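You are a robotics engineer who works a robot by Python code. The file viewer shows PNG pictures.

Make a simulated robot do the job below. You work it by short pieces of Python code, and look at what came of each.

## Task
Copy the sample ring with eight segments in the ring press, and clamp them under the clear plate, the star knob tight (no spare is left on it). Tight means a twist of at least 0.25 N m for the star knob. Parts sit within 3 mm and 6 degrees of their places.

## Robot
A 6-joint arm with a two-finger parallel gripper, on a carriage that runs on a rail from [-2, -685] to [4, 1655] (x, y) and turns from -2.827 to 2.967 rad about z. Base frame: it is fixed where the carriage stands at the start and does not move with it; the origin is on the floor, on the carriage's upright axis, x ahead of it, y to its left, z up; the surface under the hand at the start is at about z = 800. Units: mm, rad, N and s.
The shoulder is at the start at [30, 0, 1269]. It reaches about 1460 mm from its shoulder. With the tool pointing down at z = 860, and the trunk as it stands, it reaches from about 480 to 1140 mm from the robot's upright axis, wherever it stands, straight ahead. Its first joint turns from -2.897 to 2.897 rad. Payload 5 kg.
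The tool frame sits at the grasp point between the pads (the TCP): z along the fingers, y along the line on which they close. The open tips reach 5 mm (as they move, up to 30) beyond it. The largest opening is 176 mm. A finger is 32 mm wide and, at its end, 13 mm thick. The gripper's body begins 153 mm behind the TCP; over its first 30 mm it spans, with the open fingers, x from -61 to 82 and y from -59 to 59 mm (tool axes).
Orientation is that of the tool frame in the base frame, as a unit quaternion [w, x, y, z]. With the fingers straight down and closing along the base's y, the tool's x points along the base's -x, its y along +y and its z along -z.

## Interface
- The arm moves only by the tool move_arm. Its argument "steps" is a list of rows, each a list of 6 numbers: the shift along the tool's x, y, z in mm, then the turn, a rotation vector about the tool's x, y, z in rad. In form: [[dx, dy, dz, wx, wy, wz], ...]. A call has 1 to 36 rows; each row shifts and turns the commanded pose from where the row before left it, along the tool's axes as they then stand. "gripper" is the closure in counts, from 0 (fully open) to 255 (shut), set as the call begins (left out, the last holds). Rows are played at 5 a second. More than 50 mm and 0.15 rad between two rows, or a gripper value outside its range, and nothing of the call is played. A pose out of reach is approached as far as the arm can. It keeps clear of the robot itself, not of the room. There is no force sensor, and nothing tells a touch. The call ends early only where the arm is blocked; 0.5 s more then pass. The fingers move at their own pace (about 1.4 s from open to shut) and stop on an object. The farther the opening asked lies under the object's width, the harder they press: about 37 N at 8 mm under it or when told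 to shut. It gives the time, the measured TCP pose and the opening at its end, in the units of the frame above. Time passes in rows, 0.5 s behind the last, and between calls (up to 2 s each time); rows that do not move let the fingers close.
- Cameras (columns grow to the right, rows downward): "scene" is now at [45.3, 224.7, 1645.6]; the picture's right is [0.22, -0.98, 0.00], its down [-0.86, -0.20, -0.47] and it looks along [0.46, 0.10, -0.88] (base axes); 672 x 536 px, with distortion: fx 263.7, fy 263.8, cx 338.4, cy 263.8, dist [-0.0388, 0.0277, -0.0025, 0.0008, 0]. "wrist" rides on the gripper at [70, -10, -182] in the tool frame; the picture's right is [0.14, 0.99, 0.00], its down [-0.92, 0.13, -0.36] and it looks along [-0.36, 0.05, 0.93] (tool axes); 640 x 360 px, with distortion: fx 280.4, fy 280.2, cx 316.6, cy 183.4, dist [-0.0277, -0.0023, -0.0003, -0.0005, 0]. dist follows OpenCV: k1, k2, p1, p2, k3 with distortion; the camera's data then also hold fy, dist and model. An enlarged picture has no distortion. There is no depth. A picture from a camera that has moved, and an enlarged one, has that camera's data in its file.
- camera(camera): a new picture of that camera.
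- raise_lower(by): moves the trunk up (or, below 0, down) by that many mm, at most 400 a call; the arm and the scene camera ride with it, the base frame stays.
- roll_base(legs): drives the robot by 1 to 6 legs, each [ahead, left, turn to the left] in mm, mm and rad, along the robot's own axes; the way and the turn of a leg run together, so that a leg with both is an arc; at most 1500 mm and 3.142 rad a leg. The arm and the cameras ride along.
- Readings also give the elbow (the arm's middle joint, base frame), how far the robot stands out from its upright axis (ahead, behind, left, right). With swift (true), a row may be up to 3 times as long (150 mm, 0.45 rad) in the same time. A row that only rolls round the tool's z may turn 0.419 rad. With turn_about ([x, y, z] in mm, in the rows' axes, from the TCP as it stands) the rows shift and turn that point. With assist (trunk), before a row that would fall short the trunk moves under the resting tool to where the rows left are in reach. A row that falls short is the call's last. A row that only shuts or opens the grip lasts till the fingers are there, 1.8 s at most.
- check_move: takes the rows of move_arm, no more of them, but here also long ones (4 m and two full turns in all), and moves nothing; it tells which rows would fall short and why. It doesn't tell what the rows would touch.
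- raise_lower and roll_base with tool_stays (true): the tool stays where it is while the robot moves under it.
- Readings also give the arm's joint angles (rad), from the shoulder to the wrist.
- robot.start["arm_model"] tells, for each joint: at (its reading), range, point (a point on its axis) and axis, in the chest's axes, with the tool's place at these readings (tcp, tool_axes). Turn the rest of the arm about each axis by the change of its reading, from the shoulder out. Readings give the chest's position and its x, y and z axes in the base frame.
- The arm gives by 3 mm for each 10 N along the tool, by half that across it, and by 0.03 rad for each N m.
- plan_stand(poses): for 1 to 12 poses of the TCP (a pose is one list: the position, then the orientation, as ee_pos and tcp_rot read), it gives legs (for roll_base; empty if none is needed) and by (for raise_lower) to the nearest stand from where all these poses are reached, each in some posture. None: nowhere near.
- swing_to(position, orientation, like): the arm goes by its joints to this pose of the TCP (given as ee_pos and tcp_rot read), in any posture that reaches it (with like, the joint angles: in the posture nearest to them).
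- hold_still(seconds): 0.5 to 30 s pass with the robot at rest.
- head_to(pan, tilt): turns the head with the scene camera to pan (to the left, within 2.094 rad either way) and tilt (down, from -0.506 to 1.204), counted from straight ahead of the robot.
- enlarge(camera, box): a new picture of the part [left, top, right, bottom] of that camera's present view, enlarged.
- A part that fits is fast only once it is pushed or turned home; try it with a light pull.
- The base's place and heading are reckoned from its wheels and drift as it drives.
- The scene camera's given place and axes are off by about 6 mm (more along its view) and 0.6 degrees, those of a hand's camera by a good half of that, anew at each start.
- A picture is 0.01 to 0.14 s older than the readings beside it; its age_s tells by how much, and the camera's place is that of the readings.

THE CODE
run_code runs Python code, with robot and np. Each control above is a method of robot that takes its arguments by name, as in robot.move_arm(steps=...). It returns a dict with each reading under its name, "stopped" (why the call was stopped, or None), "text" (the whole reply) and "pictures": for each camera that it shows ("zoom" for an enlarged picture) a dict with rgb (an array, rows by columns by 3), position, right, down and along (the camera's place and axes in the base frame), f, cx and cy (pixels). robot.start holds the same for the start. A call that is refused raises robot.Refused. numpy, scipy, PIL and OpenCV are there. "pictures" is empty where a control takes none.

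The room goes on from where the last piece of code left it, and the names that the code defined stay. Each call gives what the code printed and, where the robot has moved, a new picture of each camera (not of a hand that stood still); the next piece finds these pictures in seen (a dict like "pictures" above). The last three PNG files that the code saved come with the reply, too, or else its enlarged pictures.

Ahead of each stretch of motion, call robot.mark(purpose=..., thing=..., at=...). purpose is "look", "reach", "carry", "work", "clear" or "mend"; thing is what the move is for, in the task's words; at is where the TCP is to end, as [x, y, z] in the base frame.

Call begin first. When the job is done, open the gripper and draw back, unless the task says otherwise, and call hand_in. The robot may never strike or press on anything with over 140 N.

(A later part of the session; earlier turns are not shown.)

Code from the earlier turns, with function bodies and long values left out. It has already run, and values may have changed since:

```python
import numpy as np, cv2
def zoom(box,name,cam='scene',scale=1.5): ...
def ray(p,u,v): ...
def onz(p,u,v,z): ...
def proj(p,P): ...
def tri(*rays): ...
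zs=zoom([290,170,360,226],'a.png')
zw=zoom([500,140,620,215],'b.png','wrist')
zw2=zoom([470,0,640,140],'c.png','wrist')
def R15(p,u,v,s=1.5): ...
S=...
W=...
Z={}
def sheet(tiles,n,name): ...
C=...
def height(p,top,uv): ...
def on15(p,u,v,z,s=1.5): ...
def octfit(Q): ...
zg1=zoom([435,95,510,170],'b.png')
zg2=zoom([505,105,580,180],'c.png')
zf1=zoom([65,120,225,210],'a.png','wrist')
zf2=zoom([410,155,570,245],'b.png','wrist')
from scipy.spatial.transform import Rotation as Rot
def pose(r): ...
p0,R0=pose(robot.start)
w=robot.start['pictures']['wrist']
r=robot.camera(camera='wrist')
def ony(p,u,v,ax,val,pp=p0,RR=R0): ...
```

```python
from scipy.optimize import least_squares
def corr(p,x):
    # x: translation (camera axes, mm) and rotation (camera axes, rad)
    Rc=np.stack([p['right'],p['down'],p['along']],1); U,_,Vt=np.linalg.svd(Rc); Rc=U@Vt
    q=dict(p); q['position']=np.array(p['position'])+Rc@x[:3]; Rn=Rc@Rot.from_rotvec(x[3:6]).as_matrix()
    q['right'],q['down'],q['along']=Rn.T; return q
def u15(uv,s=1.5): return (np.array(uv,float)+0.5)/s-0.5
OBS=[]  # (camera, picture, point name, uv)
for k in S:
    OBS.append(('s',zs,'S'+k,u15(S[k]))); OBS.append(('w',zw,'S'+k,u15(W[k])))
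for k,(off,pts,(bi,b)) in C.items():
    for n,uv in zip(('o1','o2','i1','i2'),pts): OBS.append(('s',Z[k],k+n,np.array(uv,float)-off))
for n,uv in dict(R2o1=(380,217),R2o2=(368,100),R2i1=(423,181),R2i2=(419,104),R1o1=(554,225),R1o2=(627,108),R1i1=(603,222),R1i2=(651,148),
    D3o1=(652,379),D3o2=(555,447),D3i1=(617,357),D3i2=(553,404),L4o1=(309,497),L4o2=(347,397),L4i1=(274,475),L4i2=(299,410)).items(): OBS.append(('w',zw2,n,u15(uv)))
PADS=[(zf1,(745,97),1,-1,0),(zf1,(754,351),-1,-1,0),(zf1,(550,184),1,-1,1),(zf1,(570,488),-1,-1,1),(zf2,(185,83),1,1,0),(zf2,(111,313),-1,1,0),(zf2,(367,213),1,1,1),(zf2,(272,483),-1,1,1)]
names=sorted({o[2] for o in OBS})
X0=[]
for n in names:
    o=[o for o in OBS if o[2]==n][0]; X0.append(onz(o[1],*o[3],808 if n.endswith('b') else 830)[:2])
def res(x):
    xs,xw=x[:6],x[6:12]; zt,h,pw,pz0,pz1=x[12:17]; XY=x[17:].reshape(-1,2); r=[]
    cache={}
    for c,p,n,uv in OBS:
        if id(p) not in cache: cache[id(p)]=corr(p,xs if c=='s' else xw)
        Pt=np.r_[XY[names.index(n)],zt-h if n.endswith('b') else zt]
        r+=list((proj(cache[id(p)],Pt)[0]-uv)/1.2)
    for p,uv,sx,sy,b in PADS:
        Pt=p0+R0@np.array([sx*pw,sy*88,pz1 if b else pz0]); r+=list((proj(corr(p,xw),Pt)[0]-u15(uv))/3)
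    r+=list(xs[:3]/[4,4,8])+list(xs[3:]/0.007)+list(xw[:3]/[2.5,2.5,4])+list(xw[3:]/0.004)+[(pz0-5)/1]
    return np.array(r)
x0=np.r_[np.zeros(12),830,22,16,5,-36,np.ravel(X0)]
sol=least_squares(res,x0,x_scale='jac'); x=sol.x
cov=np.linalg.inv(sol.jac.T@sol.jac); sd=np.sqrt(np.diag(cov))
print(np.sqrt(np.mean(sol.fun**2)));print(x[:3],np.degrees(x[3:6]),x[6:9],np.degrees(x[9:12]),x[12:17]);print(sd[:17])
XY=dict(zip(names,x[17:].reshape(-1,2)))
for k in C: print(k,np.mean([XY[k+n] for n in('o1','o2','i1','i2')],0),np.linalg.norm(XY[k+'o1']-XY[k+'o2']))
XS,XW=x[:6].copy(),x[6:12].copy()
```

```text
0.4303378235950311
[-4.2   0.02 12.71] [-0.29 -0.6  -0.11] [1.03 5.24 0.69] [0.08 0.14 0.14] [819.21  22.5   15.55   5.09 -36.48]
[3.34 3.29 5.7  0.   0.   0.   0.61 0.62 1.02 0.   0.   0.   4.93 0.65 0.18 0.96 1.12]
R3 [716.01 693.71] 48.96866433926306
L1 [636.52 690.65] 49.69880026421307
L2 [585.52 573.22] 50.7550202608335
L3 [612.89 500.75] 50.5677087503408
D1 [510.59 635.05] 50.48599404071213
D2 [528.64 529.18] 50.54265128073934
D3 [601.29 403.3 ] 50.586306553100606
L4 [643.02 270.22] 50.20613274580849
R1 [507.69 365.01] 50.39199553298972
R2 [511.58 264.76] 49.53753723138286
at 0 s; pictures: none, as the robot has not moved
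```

```python
sc0=robot.start['pictures']['scene']; wr0=robot.start['pictures']['wrist']
X,e=tri(ray(corr(sc0,XS),402,223),ray(corr(wr0,XW),427,101)); print('cup top',X,e)
print('board corner',onz(corr(Z['R3'],XS),143,405,798),'rack corner',onz(corr(Z['L1'],XS),774-672,440,810))
def Ryaw(psi,tilt=None):
    R=Rot.from_euler('z',psi,degrees=True).as_matrix()@np.diag([-1.,1,-1]); return R
def yaw_of(R): return np.degrees(np.arctan2(-R[0,1],R[1,1]))
CMD=dict(p=p0.copy(),psi=0.0)
from scipy.interpolate import CubicSpline
def plan(wps,vmax=42,wmax=8.0,r=35,slow_end=None,acc=14):
    """wps: [(x,y,z,psi)...] from CMD; rounded corners; eased speed; returns absolute samples"""
    pts=[np.r_[CMD['p'],CMD['psi']]]+[np.array(w,float) for w in wps]
    k=vmax/wmax
    def dist(a,b): return max(np.linalg.norm(b[:3]-a[:3]),k*abs(b[3]-a[3]))
    dense=[pts[0]]
    for i in range(1,len(pts)-1):
        a,b,c=pts[i-1:i+2]; rr=r[i-1] if hasattr(r,'__len__') else r
        fa=min(rr/max(np.linalg.norm(b[:3]-a[:3]),1e-6),0.5 if i>1 else 0.9); fc=min(rr/max(np.linalg.norm(c[:3]-b[:3]),1e-6),0.5 if i<len(pts)-2 else 0.9)
        A=b+(a-b)*fa; Cc=b+(c-b)*fc
        for t in np.linspace(0,1,25): dense.append((1-t)**2*A+2*t*(1-t)*b+t*t*Cc)
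    dense.append(pts[-1]); dense=np.array(dense)
    s=np.r_[0,np.cumsum([dist(dense[i],dense[i+1])+1e-9 for i in range(len(dense)-1)])]; L=s[-1]
    ss=np.linspace(0,L,600); v=np.minimum(vmax,np.minimum(np.sqrt(2*acc*(ss+0.3)),np.sqrt(2*acc*(L-ss+0.3))))
    if slow_end: v=np.minimum(v,np.sqrt(slow_end[1]**2+2*acc*np.maximum(0,L-slow_end[0]-ss)))
    t=np.r_[0,np.cumsum(np.diff(ss)/((v[1:]+v[:-1])/2))]; n=max(1,int(np.ceil(t[-1])))
    si=np.interp(np.linspace(0,t[-1],n+1)[1:],t,ss)
    return np.stack([np.interp(si,s,dense[:,j]) for j in range(4)],1)
def rows_of(samples):
    p,psi=CMD['p'],CMD['psi']; rows=[]
    for q in samples:
        rows.append([float(v) for v in np.r_[Ryaw(psi).T@(q[:3]-p),0,0,-np.radians(q[3]-psi)]]); p,psi=q[:3],q[3]
    return rows
LOG=[]
def show(r):
    p,R=pose(r); print('t',r['time'],'pos',p,'yaw %.2f'%yaw_of(R),'tilt',np.round(R[:2,2],4).tolist(),'grip',r['grip_width'],'err',p-CMD['p'],'stopped',r['stopped'],'j',r['joint angles'])
def play(samples,grip=None,extra=0):
    global LAST
    rows=rows_of(samples)+[[0.]*6]*extra
    assert len(rows)<=36,len(rows)
    kw={} if grip is None else dict(gripper=int(grip))
    r=robot.move_arm(steps=rows,**kw)
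    if len(samples): CMD['p']=np.array(samples[-1][:3]); CMD['psi']=float(samples[-1][3])
    LAST=r; LOG.append((CMD['p'].copy(),CMD['psi'],{k:v for k,v in r.items() if k!='pictures'})); show(r); return r
def go(wps,grip=None,extra=0,**kw): return play(plan(wps,**kw),grip,extra)
s_=plan([(643,270,1040,-1.7),(643,270,915,-1.7)],r=110); print(s_); print(robot.check_move(steps=rows_of(s_))['text'])
```

```text
cup top [633.67 144.01 886.22] [2.03, 2.03]
board corner [673.23 735.84 798.  ] rack corner [571.19 727.59 810.  ]
[[ 682.51  -14.25 1142.52   -0.05]
 [ 679.67    6.23 1135.13   -0.17]
 [ 675.17   38.6  1123.46   -0.36]
 [ 669.96   76.04 1109.95   -0.57]
 [ 664.76  113.49 1096.45   -0.79]
 [ 659.55  150.93 1082.94   -1.01]
 [ 654.41  187.93 1068.32   -1.22]
 [ 649.76  221.37 1046.8    -1.42]
 [ 646.12  247.58 1016.83   -1.57]
 [ 643.89  263.63  980.26   -1.66]
 [ 643.08  269.39  946.11   -1.7 ]
 [ 643.    270.    924.17   -1.7 ]
 [ 643.    270.    915.     -1.7 ]]
every row is in reach
at 0 s; pictures: scene, wrist
```

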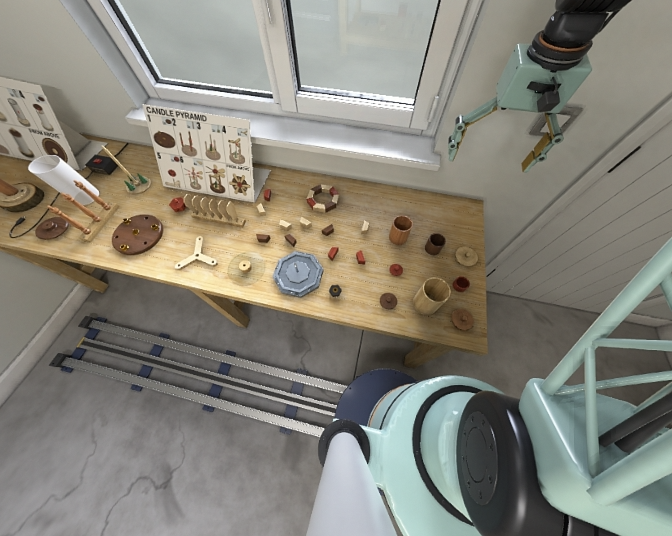

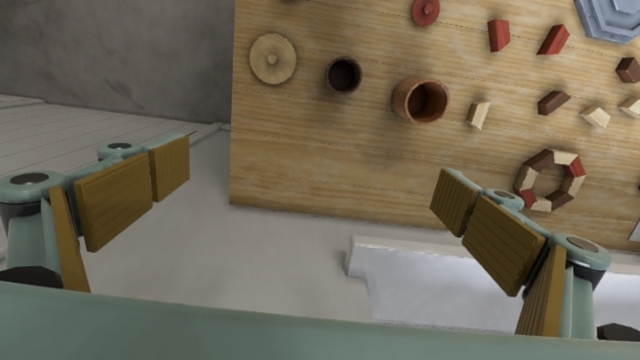

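```python
robot.mark(purpose='reach',thing='light segment',at=[643,270,838])
r=play(s_,grip=190)
def camtool(r):
    p,R=pose(r); w=r['pictures']['wrist']; return R.T@(w['position']-p),np.round(R.T@w['along'],4).tolist(),np.round(R.T@w['right'],4).tolist()
print(r['pictures'].keys(), r['text'])
```

```text
t 3.1 pos [643.9 270.  914.4] yaw -1.83 tilt [0.0, 0.002] grip 45.0 err [ 0.9  0.  -0.6] stopped None j [-0.414, 0.803, 0.0, 2.061, 0.005, 0.276, 0.44]
dict_keys([]) time: 3.1
ee_pos: [643.9, 270.0, 914.4]
tcp_rot: [0.0, 0.016, 1.0, 0.001]
grip_width: 45.0
joint angles: [-0.414, 0.803, 0.0, 2.061, 0.005, 0.276, 0.44]
elbow: [486.1, 201.7, 1688.3]
joints allow a turn about the tool's z of: [2.443, -3.491]
trunk travel left (down, up): [-236.0, 114.0]
robot x, y, heading: [-2.3, 0.8, -0.0]
stands out: [710.0, 247.0, 1885.0, 916.0]
chest position: [-1.0, -0.4, 1268.9]
chest axes: [[1.0, 0.0, 0.0002], [0.0, 1.0, 0.0], [-0.0002, 0.0, 1.0]]
head pan, tilt: [0.222, 1.084]
at 3 s; pictures: scene, wrist
```

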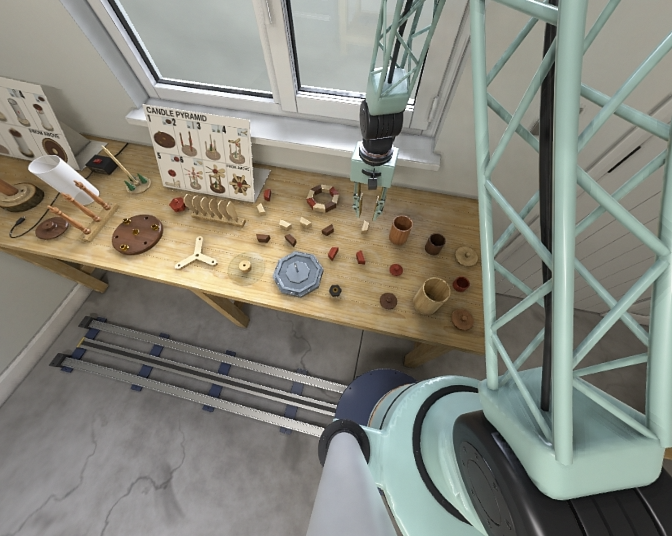

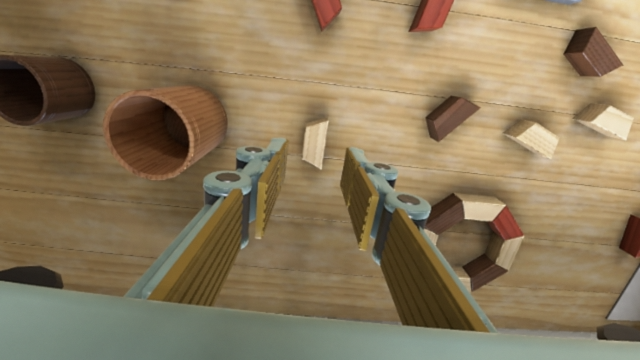

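```python
P1=pose(LAST)
w=seen['wrist']; print(P1[1].T@(w['position']-P1[0]), np.round(P1[1].T@w['along'],4).tolist(),np.round(P1[1].T@w['right'],4).tolist())
a1=zoom([255,110,375,200],'a.png','wrist',2)
a2=zoom([400,185,560,295],'b.png','wrist',2)
a3=zoom([415,20,640,165],'c.png','wrist',2)
```

```text
[  70.43   -9.49 -181.82] [-0.3601, 0.0491, 0.9316] [0.1402, 0.9901, 0.0022]
at 3 s; pictures: a.png, b.png, c.png
```

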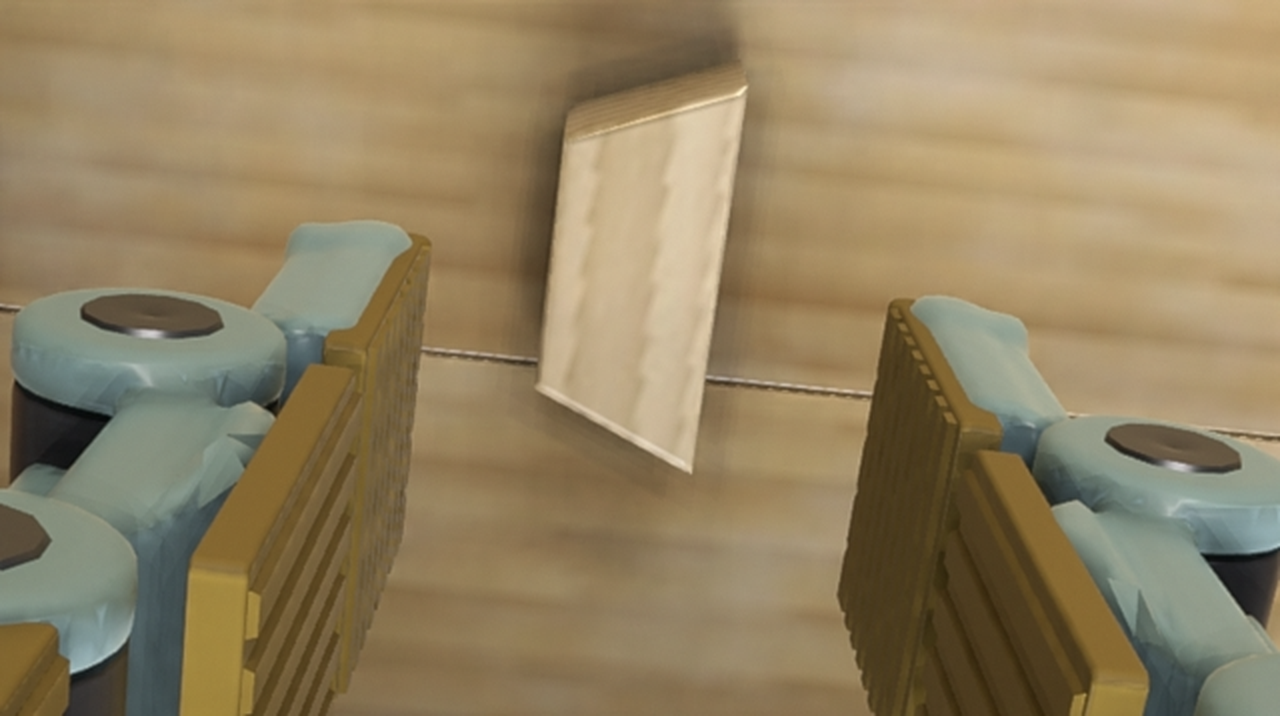

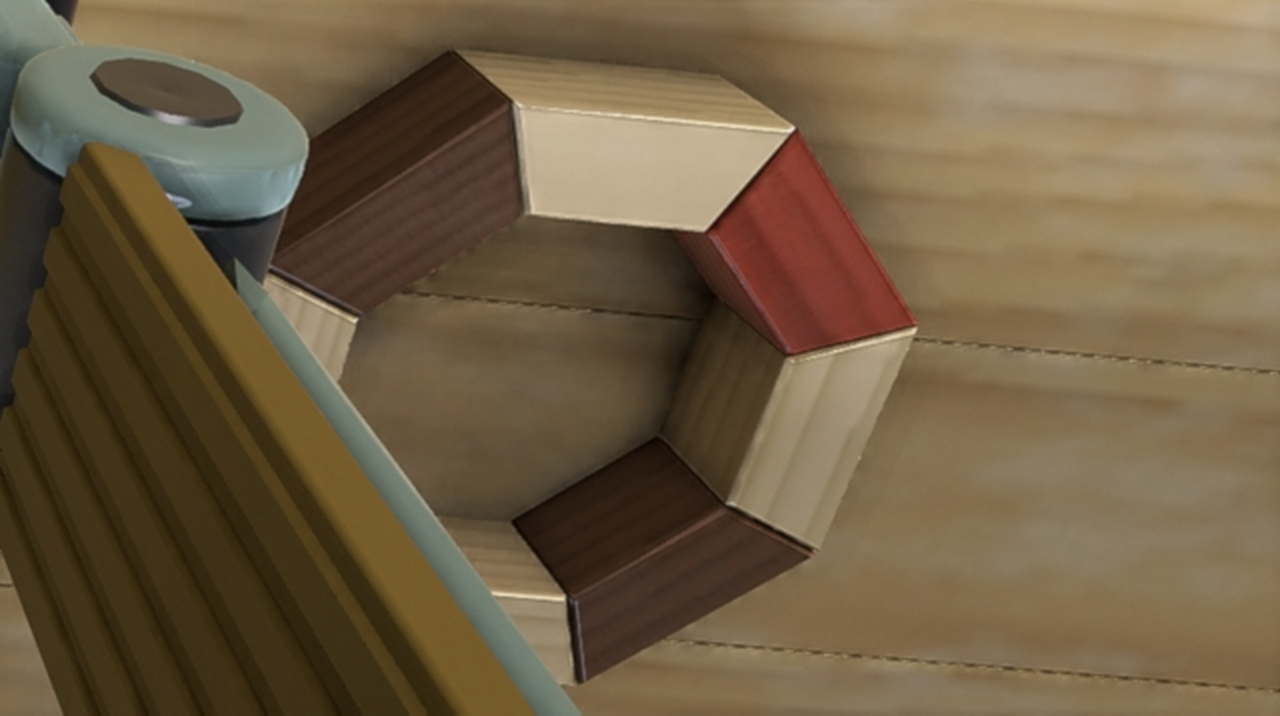

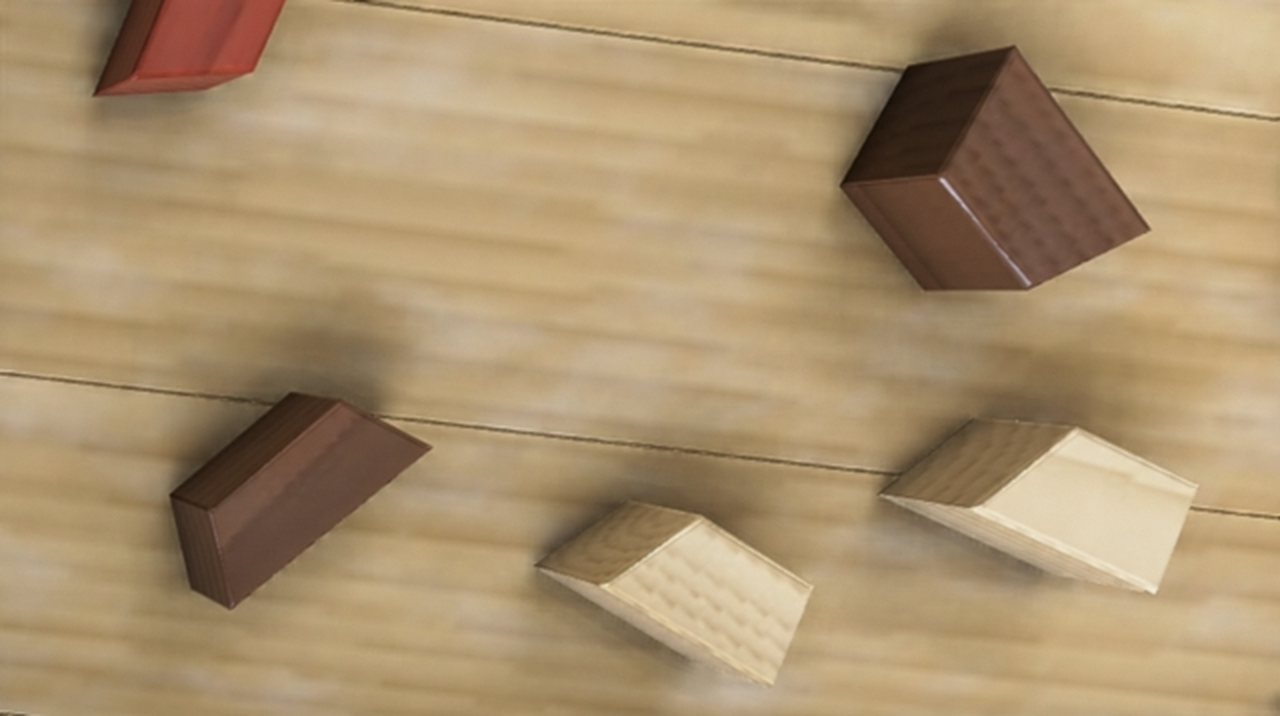

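```python
for n,uv in dict(L4o1=(692,474),L4o2=(748,87),L4i1=(536,388),L4i2=(564,141)).items(): OBS.append(('w',a1,n,u15(uv,2)))
for n,uv in dict(SE=(513,103),SF=(795,130),SG=(917,328),SH=(815,552),SA=(578,685),SEi=(526,213),SFi=(707,231),SGi=(789,356),SHi=(725,504),SAi=(571,597),SDi=(359,316),SEb=(453,49)).items(): OBS.append(('w',a2,n,u15(uv,2)))
for n,uv in dict(D3o1=(433,448),D3o2=(232,609),D3i1=(339,401),D3i2=(210,509),L3o1=(772,686),L3o2=(603,586),L3i1=(813,587),L3i2=(700,515),L2o1=(1155,594),L2o2=(974,508),L2i1=(1199,487),L2i2=(1077,427),D2o1=(1151,229),D2o2=(1015,45),D2i1=(1029,290),D2i2=(940,177),R1o1=(131,78),R1i1=(254,71)).items(): OBS.append(('w',a3,n,u15(uv,2)))
# nominal mount
def camR(p):
    Rc=np.stack([p['right'],p['down'],p['along']],1); U,_,Vt=np.linalg.svd(Rc); return U@Vt
MR=Rot.from_matrix([R0.T@camR(wr0),P1[1].T@camR(seen['wrist'])]).mean().as_matrix(); MT=np.array([70,-10,-182.])
def toolpose(p):
    R=camR(p)@MR.T; return np.array(p['position'])-R@MT,R
for p in (wr0,seen['wrist']): t,R=toolpose(p); print(t,yaw_of(R),np.round(R[:2,2],4).tolist())
PADS2=[(p,u15(uv),sx,sy*88,b,0) for p,uv,sx,sy,b in PADS]+[(a1,u15(uv,2),sx,sy*22.5,b,1) for uv,sx,sy,b in [((430,240),1,-1,0),((403,535),-1,-1,0),((364,352),1,-1,1),((345,692),-1,-1,1),((890,301),1,1,0),((838,597),-1,1,0),((960,432),1,1,1)]]
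def res(x):
    xs,xw=x[:6],x[6:12]; zt,h,pw,pz0,pl,pz45,dy=x[12:19]; XY=x[19:].reshape(-1,2); r=[]
    cache={}
    for c,p,n,uv in OBS:
        if id(p) not in cache: cache[id(p)]=corr(p,xs if c=='s' else xw)
        Pt=np.r_[XY[names.index(n)],zt-h if n.endswith('b') else zt]
        r+=list((proj(cache[id(p)],Pt)[0]-uv)/1.2)
    for p,uv,sx,y,b,j in PADS2:
        t,R=toolpose(p); Pt=t+R@np.array([sx*pw,y+np.sign(y)*dy,(pz45 if j else pz0)-pl*b]); r+=list((proj(corr(p,xw),Pt)[0]-uv)/2)
    r+=list(xs[:3]/[4,4,8])+list(xs[3:]/0.007)+list(xw[:3]/[2.5,2.5,4])+list(xw[3:]/0.004)+[(pz0-5)/1,dy/0.7]
    return np.array(r)
x0=np.r_[x[:12],820,22,16,5,41,28,0,x[17:]]
sol=least_squares(res,x0,x_scale='jac'); x=sol.x
cov=np.linalg.inv(sol.jac.T@sol.jac); sd=np.sqrt(np.diag(cov))
print(np.sqrt(np.mean(sol.fun**2)));print(x[:3],np.degrees(x[3:6]),x[6:9],np.degrees(x[9:12]),x[12:19]);print(sd[:19]); print(sol.fun[-44:-14])
XY=dict(zip(names,x[19:].reshape(-1,2)))
def segpose(Q):
    Q=np.array(Q)[:,:2]; mo=(Q[0]+Q[1])/2; mi=(Q[2]+Q[3])/2
    e=(Q[1]-Q[0])*1.5+(Q[3]-Q[2]); e/=np.linalg.norm(e); n=np.array([-e[1],e[0]])
    if n@(mo-mi)<0:n=-n
    return (mo+mi)/2,np.degrees(np.arctan2(n[1],n[0])),np.array([np.linalg.norm(Q[1]-Q[0]),np.linalg.norm(Q[3]-Q[2]),n@(mo-mi),e@(mo-mi)])
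SEG={}
for k in C: SEG[k]=segpose([XY[k+n] for n in('o1','o2','i1','i2')]); print(k,SEG[k])
XS,XW=x[:6].copy(),x[6:12].copy()
```

```text
[ 684.76  -22.83 1143.5 ] 0.005716124908359871 [-0.0002, 0.0014]
[643.5  270.39 914.22] -1.7244481208065732 [0.0002, 0.0006]
0.6298260420676209
[-7.05 -0.19 16.01] [-0.21 -0.37 -0.05] [0.94 5.82 1.45] [0.17 0.13 0.26] [820.46  22.31  15.47   5.04  41.92  30.51   0.68]
[2.29 1.65 1.76 0.   0.   0.   0.16 0.43 1.05 0.   0.   0.   1.28 0.58 0.1  0.96 0.39 1.13 0.2 ]
[-0.33 -0.02 -0.85 -2.14  0.02  1.1   0.88  0.36  0.34  0.38  1.48 -1.18 -0.33  1.17 -1.52  0.72 -1.2  -0.7  -1.93 -0.01  3.11 -0.32 -0.46  2.98
  1.65 -0.24  1.56 -1.32 -2.12 -1.54]
R3 (array([716.79, 690.73]), np.float64(-78.54523175555843), array([48.8 , 31.98, 21.41, -0.09]))
L1 (array([637.56, 687.81]), np.float64(-50.25814207965104), array([49.45, 31.34, 20.98,  0.83]))
L2 (array([586.64, 571.22]), np.float64(-15.305850949522004), array([50.29, 32.83, 20.72, -0.08]))
L3 (array([613.74, 499.04]), np.float64(-21.277497338339), array([50.  , 32.46, 20.76,  0.17]))
D1 (array([512.04, 632.78]), np.float64(6.874009798938085), array([50.17, 32.8 , 21.03, -0.33]))
D2 (array([529.99, 527.5 ]), np.float64(147.15928761252889), array([50.24, 32.39, 21.24,  0.34]))
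D3 (array([602.16, 402.14]), np.float64(49.14992447472649), array([50.24, 32.12, 20.76, -0.53]))
L4 (array([643.83, 269.53]), np.float64(88.50956354301839), array([50.22, 32.21, 21.38,  0.17]))
R1 (array([508.73, 364.26]), np.float64(-103.29425631984988), array([50.08, 32.5 , 21.37, -0.01]))
R2 (array([512.56, 264.41]), np.float64(-63.47114361518796), array([49.37, 32.2 , 21.44, -0.32]))
at 3 s; pictures: none, as the robot has not moved
```

```python
def now():
    p=robot.camera(camera='wrist')['pictures']['wrist']; t,R=toolpose(p); return t,yaw_of(R),R,p
def off():
    t,y,R,p=now(); d=np.r_[t-CMD['p'],(y-CMD['psi']+180)%360-180]; return d
OFF=off(); print(OFF)
tgt=np.r_[SEG['L4'][0],839.5,SEG['L4'][1]-90]-OFF
go([tgt+[0,0,30,0],tgt],vmax=30,acc=10,r=15)
print(off())
play([],grip=255,extra=1)
print(off())
g1=zoom([255,110,375,200],'a.png','wrist',2)
g2=zoom([345,195,385,237],'b.png','scene',1.5)
```

```text
[ 0.5   0.39 -0.78 -0.02]
t 4.6 pos [641.3 268.2 839.8] yaw -1.72 tilt [0.0, 0.002] grip 45.0 err [-2.03 -0.94 -0.48] stopped None j [-0.412, 0.916, 0.0, 2.053, 0.009, 0.173, 0.433]
[-1.92 -1.2  -0.78 -0.34]
t 5.5 pos [641.3 268.1 839.6] yaw -1.38 tilt [0.0, 0.002] grip 0.0 err [-2.03 -1.04 -0.68] stopped None j [-0.412, 0.916, 0.0, 2.053, 0.009, 0.171, 0.426]
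[-1.59  0.38 -0.82  0.17]
at 6 s; pictures: scene, wrist, a.png, b.png
```

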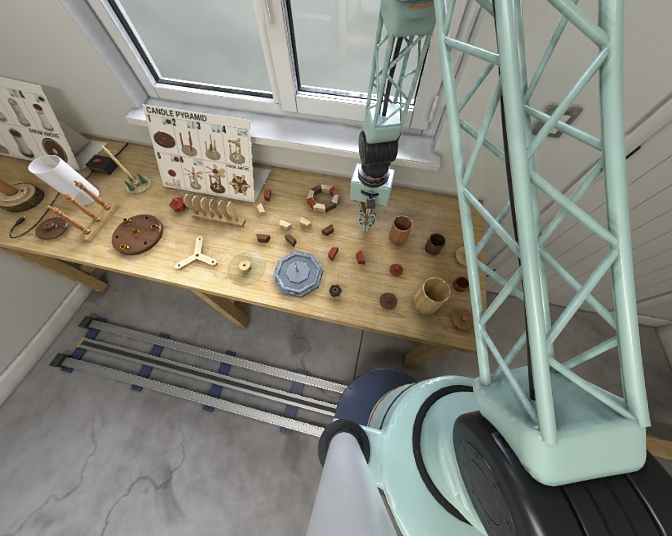

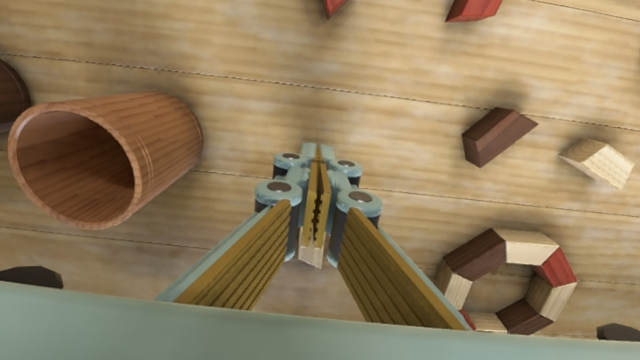

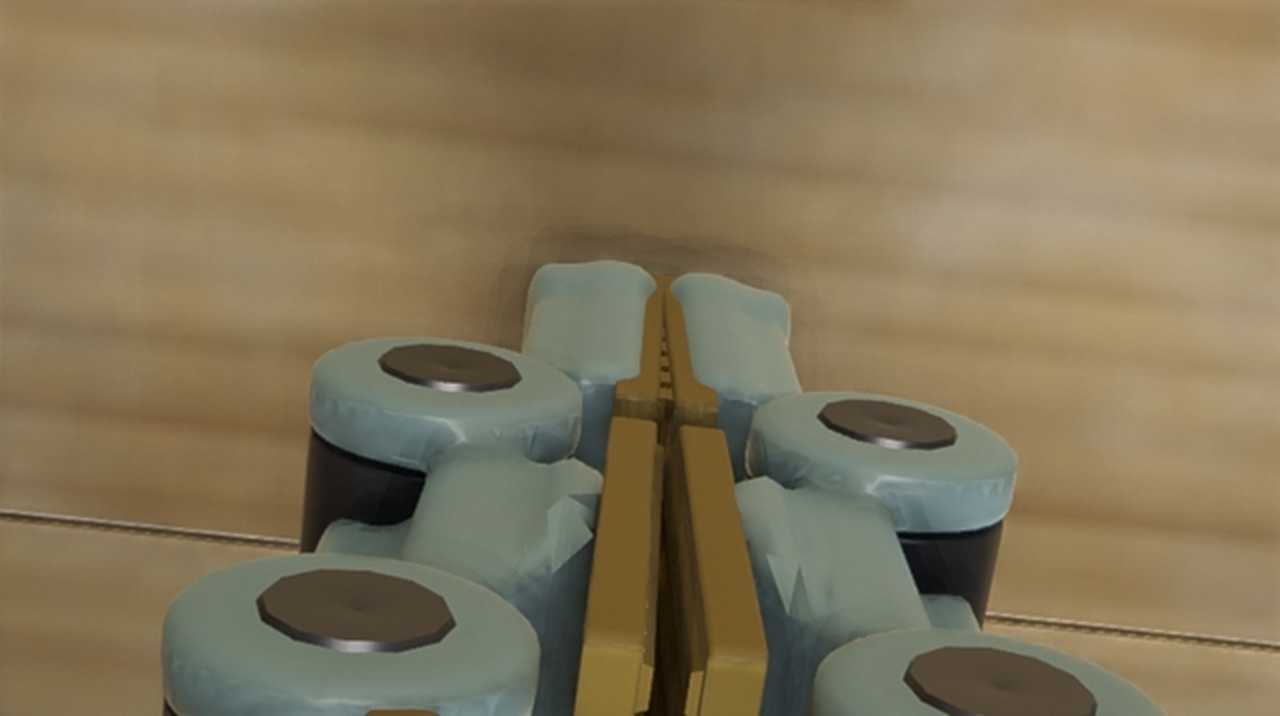

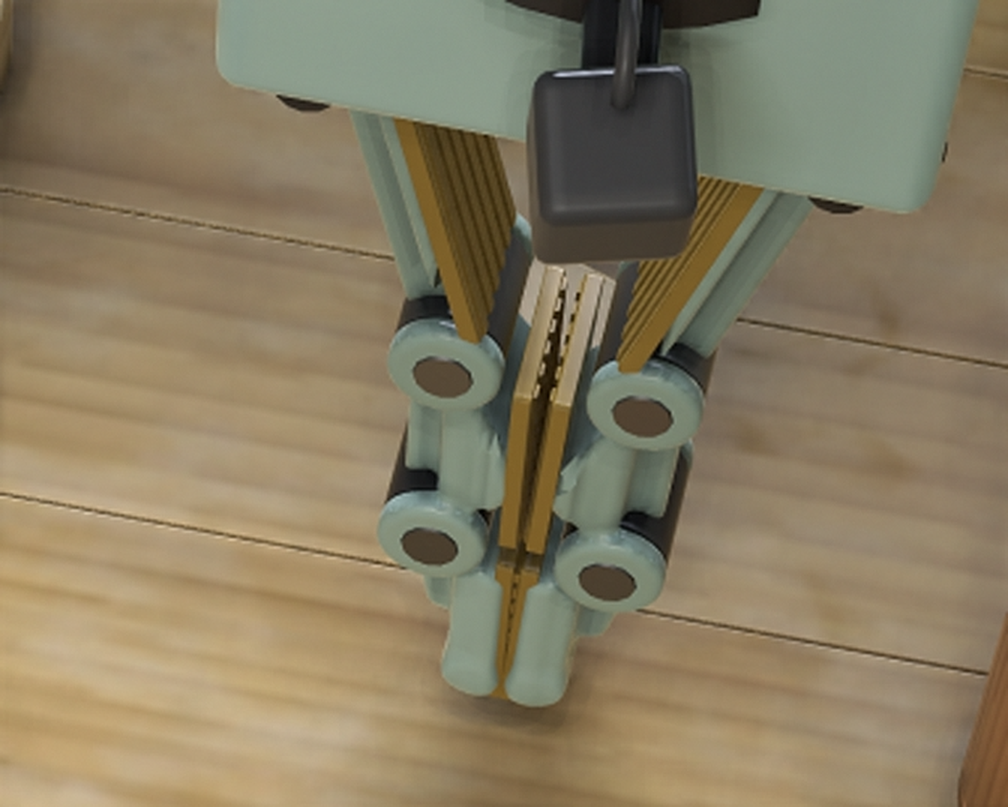

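```python
g3=zoom([270,200,360,280],'a.png','wrist',2)
g4=zoom([355,198,381,222],'b.png','scene',1.5)
for l in LOG[-2:]: print(l[2]['text'])
```

```text
time: 4.6
ee_pos: [641.3, 268.2, 839.8]
tcp_rot: [0.0, 0.015, 1.0, 0.001]
grip_width: 45.0
joint angles: [-0.412, 0.916, 0.0, 2.053, 0.009, 0.173, 0.433]
elbow: [528.3, 215.5, 1628.1]
joints allow a turn about the tool's z of: [2.618, -3.491]
trunk travel left (down, up): [-236.0, 114.0]
robot x, y, heading: [-2.3, 0.8, -0.0]
stands out: [706.0, 247.0, 1885.0, 916.0]
chest position: [-1.0, -0.5, 1268.9]
chest axes: [[1.0, 0.0, 0.0002], [0.0, 1.0, 0.0001], [-0.0002, -0.0001, 1.0]]
head pan, tilt: [0.222, 1.084]
time: 5.5
ee_pos: [641.3, 268.1, 839.6]
tcp_rot: [0.0, 0.012, 1.0, 0.001]
grip_width: 0.0
joint angles: [-0.412, 0.916, 0.0, 2.053, 0.009, 0.171, 0.426]
elbow: [528.3, 215.5, 1628.1]
joints allow a turn about the tool's z of: [2.618, -3.491]
trunk travel left (down, up): [-236.0, 114.0]
robot x, y, heading: [-2.3, 0.8, -0.0]
stands out: [706.0, 247.0, 1885.0, 916.0]
chest position: [-0.8, -0.4, 1268.9]
chest axes: [[1.0, 0.0, 0.0], [0.0, 1.0, 0.0], [0.0, 0.0, 1.0]]
head pan, tilt: [0.222, 1.084]
at 6 s; pictures: a.png, b.png
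```

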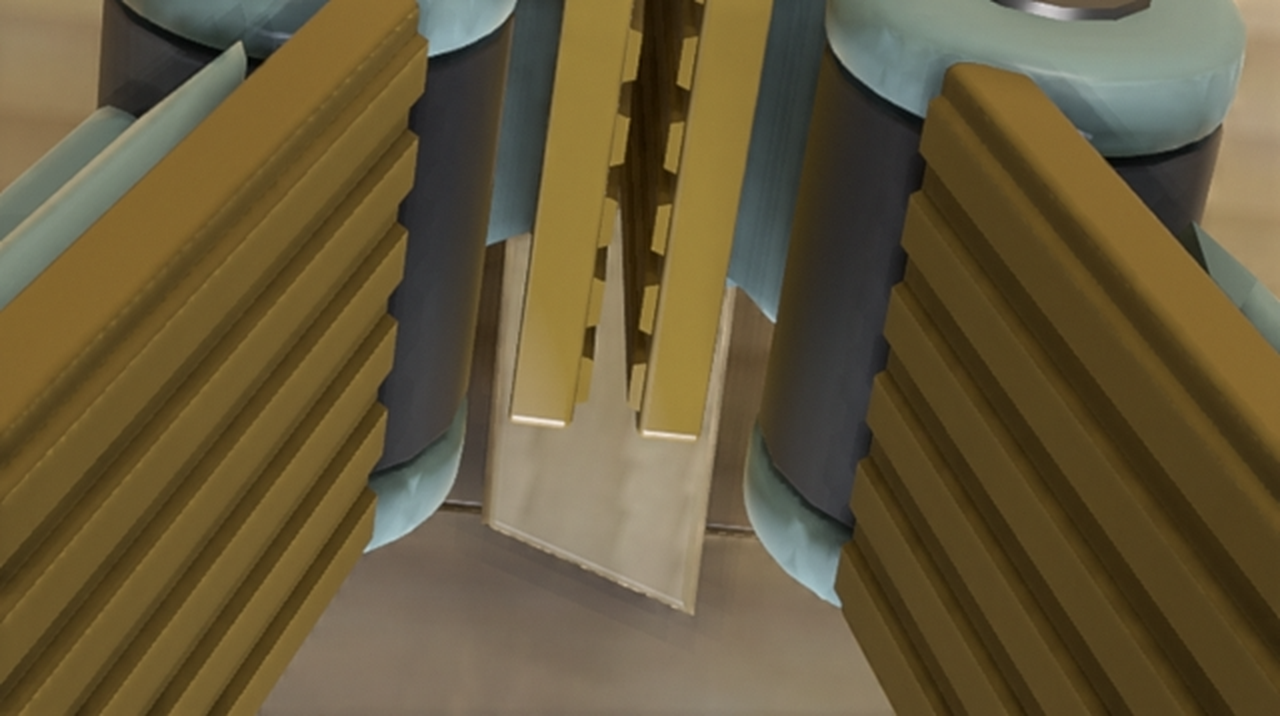

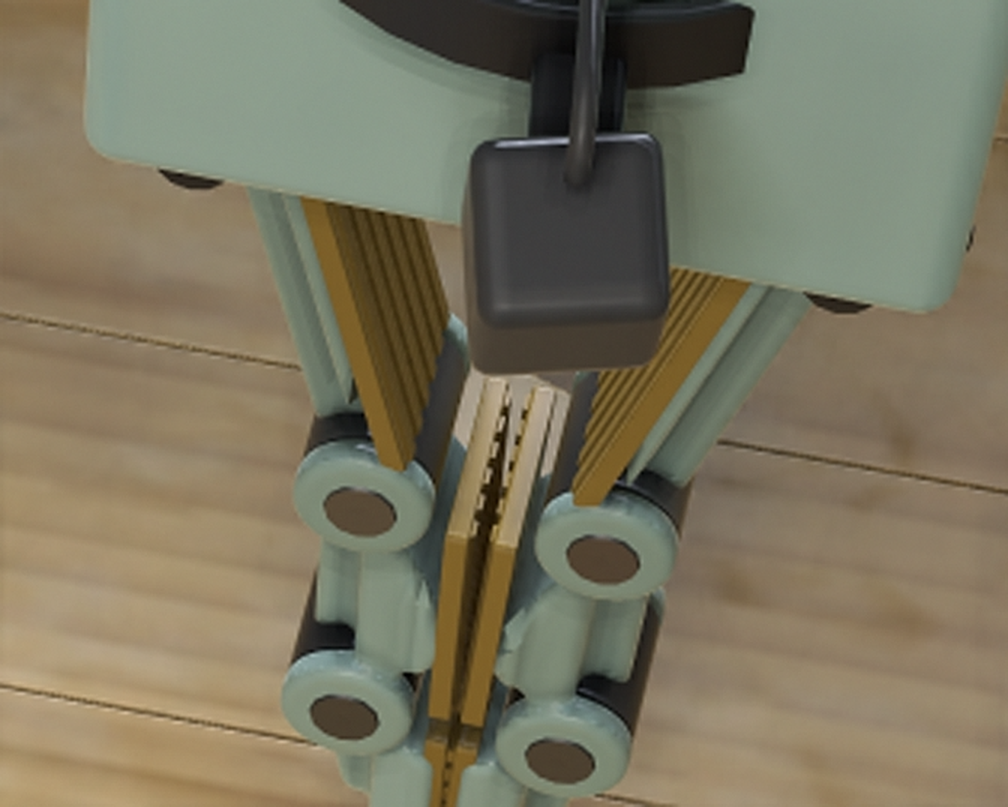

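```python
def cw(p): return corr(p,XW)
def cs(p): return corr(p,XS)
def W2(p,uv,z,s=2): return onz(cw(p),*u15(uv,s),z)
print('o1',W2(g3,(693,614),820.5),'i1',W2(g3,(484,522),820.5),'edge pts',W2(g3,(735,290),820.5),W2(g3,(505,240),820.5))
X,e=tri(ray(cw(g1),*u15((662,278),2)),ray(cs(g2),*u15((500,698)))); print('tip front',X,e)
for a,b in (((450,367),(607,581)),((888,424),(429,545))):
    print('disc',tri(ray(cw(g1),*u15(a,2)),ray(cs(g2),*u15(b))))
t,R=toolpose(g1); print(t)
def intool(p,uv,ax,val,s=2):
    t,R=toolpose(p); o,d=ray(cw(p),*u15(uv,s)); o=R.T@(o-t); d=R.T@d; return o+d*(val-o[ax])/d[ax]
print(intool(g1,(662,278),0,15.5),intool(g1,(664,400),0,15.5))
for p,uv,s in ((zf1,(337,157),1.5),(zf2,(556,235),1.5),(a1,(152,316),2),(a1,(1173,447),2),(g1,(450,367),2),(g1,(888,424),2)): print([intool(p,uv,0,xx,s) for xx in (16,18,20)])
```

```text
o1 [734.07 284.95 820.5 ] i1 [725.55 263.62 820.5 ] edge pts [697.3  284.51 820.5 ] [694.37 262.8  820.5 ]
tip front [627.04 269.19 809.66] [0.77, 0.77]
disc (array([625.14, 252.24, 855.74]), [0.64, 0.64])
disc (array([625.18, 286.3 , 857.28]), [0.69, 0.69])
[641.74 269.52 839.46]
[15.5  -0.05 26.5 ] [ 15.5   -0.19 -14.82]
[array([  16.  , -107.27,  -37.61]), array([  18.  , -103.17,  -43.63]), array([ 20.  , -99.06, -49.65])]
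[array([ 16.  , 108.19, -36.64]), array([ 18.  , 103.36, -42.7 ]), array([ 20.  ,  98.54, -48.76])]
[array([ 16.  , -40.9 , -11.73]), array([ 18.  , -39.54, -18.82]), array([ 20.  , -38.19, -25.91])]
[array([ 16.  ,  41.34, -11.  ]), array([ 18.  ,  39.28, -18.12]), array([ 20.  ,  37.23, -25.24])]
[array([ 16.  , -17.07, -15.13]), array([ 18.  , -16.7 , -22.08]), array([ 20.  , -16.33, -29.03])]
[array([ 16.  ,  17.52, -15.1 ]), array([ 18.  ,  16.45, -22.05]), array([ 20.  ,  15.38, -29.  ])]
at 6 s; pictures: none, as the robot has not moved
```

```python
robot.mark(purpose='mend',thing='light segment',at=[709,274,838.5])
play([],grip=190,extra=1)
h1=zoom([265,185,375,280],'a.png','wrist',2)
h2=zoom([350,198,386,236],'b.png','scene',1.5)
print(off())
```

```text
t 6.5 pos [641.3 268.1 839.5] yaw -1.38 tilt [0.0, 0.002] grip 44.1 err [-2.03 -1.04 -0.78] stopped None j [-0.412, 0.916, 0.0, 2.053, 0.009, 0.171, 0.426]
[-1.69  0.38 -0.92  0.17]
at 7 s; pictures: scene, wrist, a.png, b.png
```

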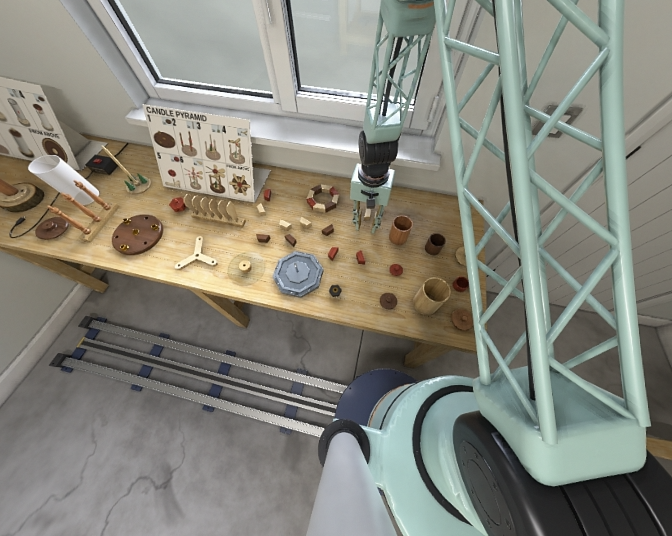

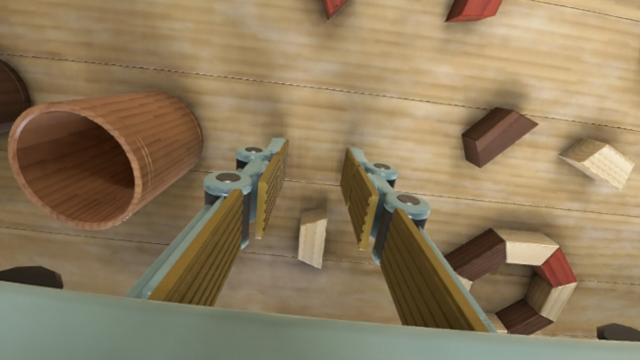

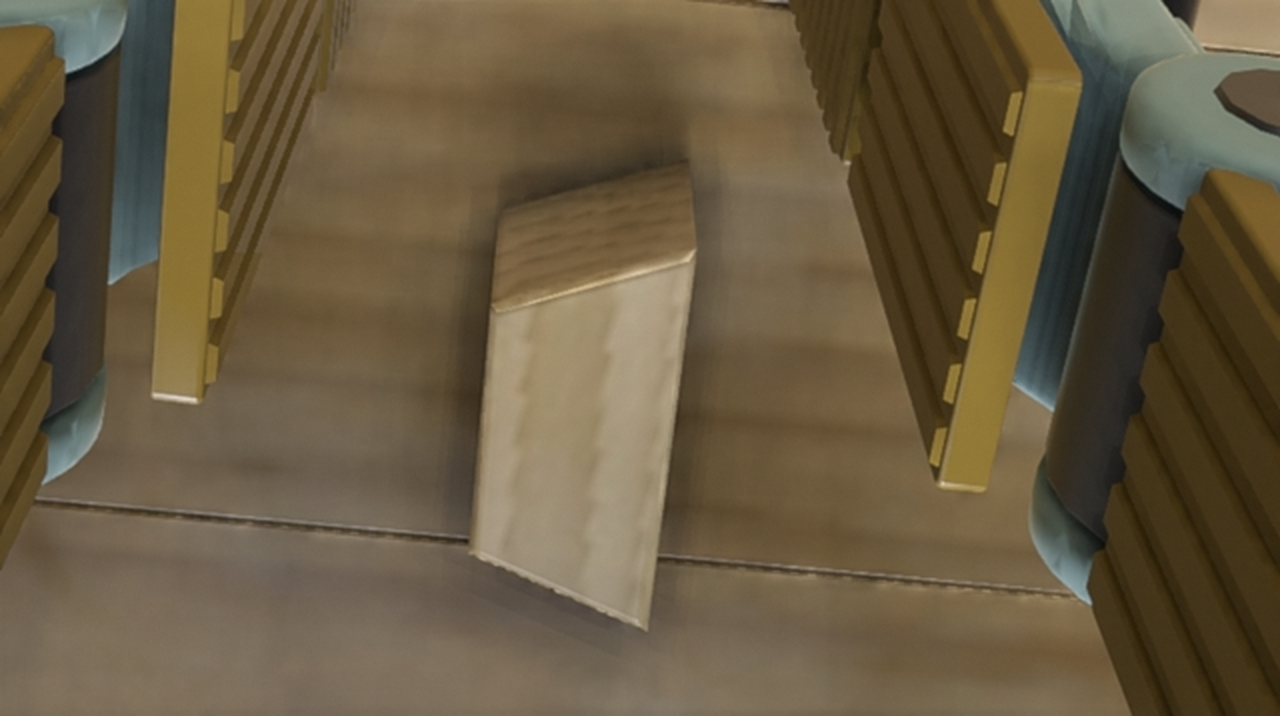

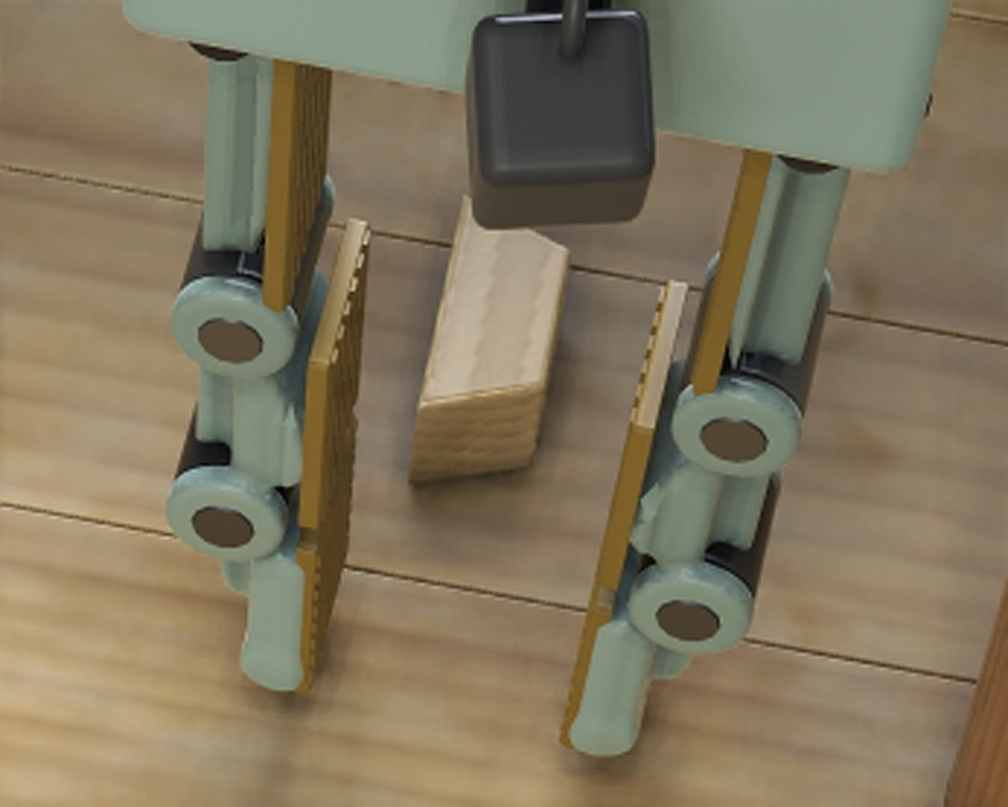

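```python
Q=[W2(h1,uv,820.5) for uv in [(649,631),(696,257),(469,553),(492,309)]]; print(segpose(Q), height(cw(h1),Q[1],u15((690,160),2)))
h3=zoom([440,215,600,340],'a.png','wrist',2)
h4=zoom([450,95,640,200],'b.png','wrist',2)
h5=zoom([255,110,375,200],'c.png','wrist',2)
```

```text
(array([709.39, 274.03]), np.float64(90.79132505484439), array([49.44, 32.07, 21.58, -0.17])) 23.942105345955497
at 7 s; pictures: a.png, b.png, c.png
```

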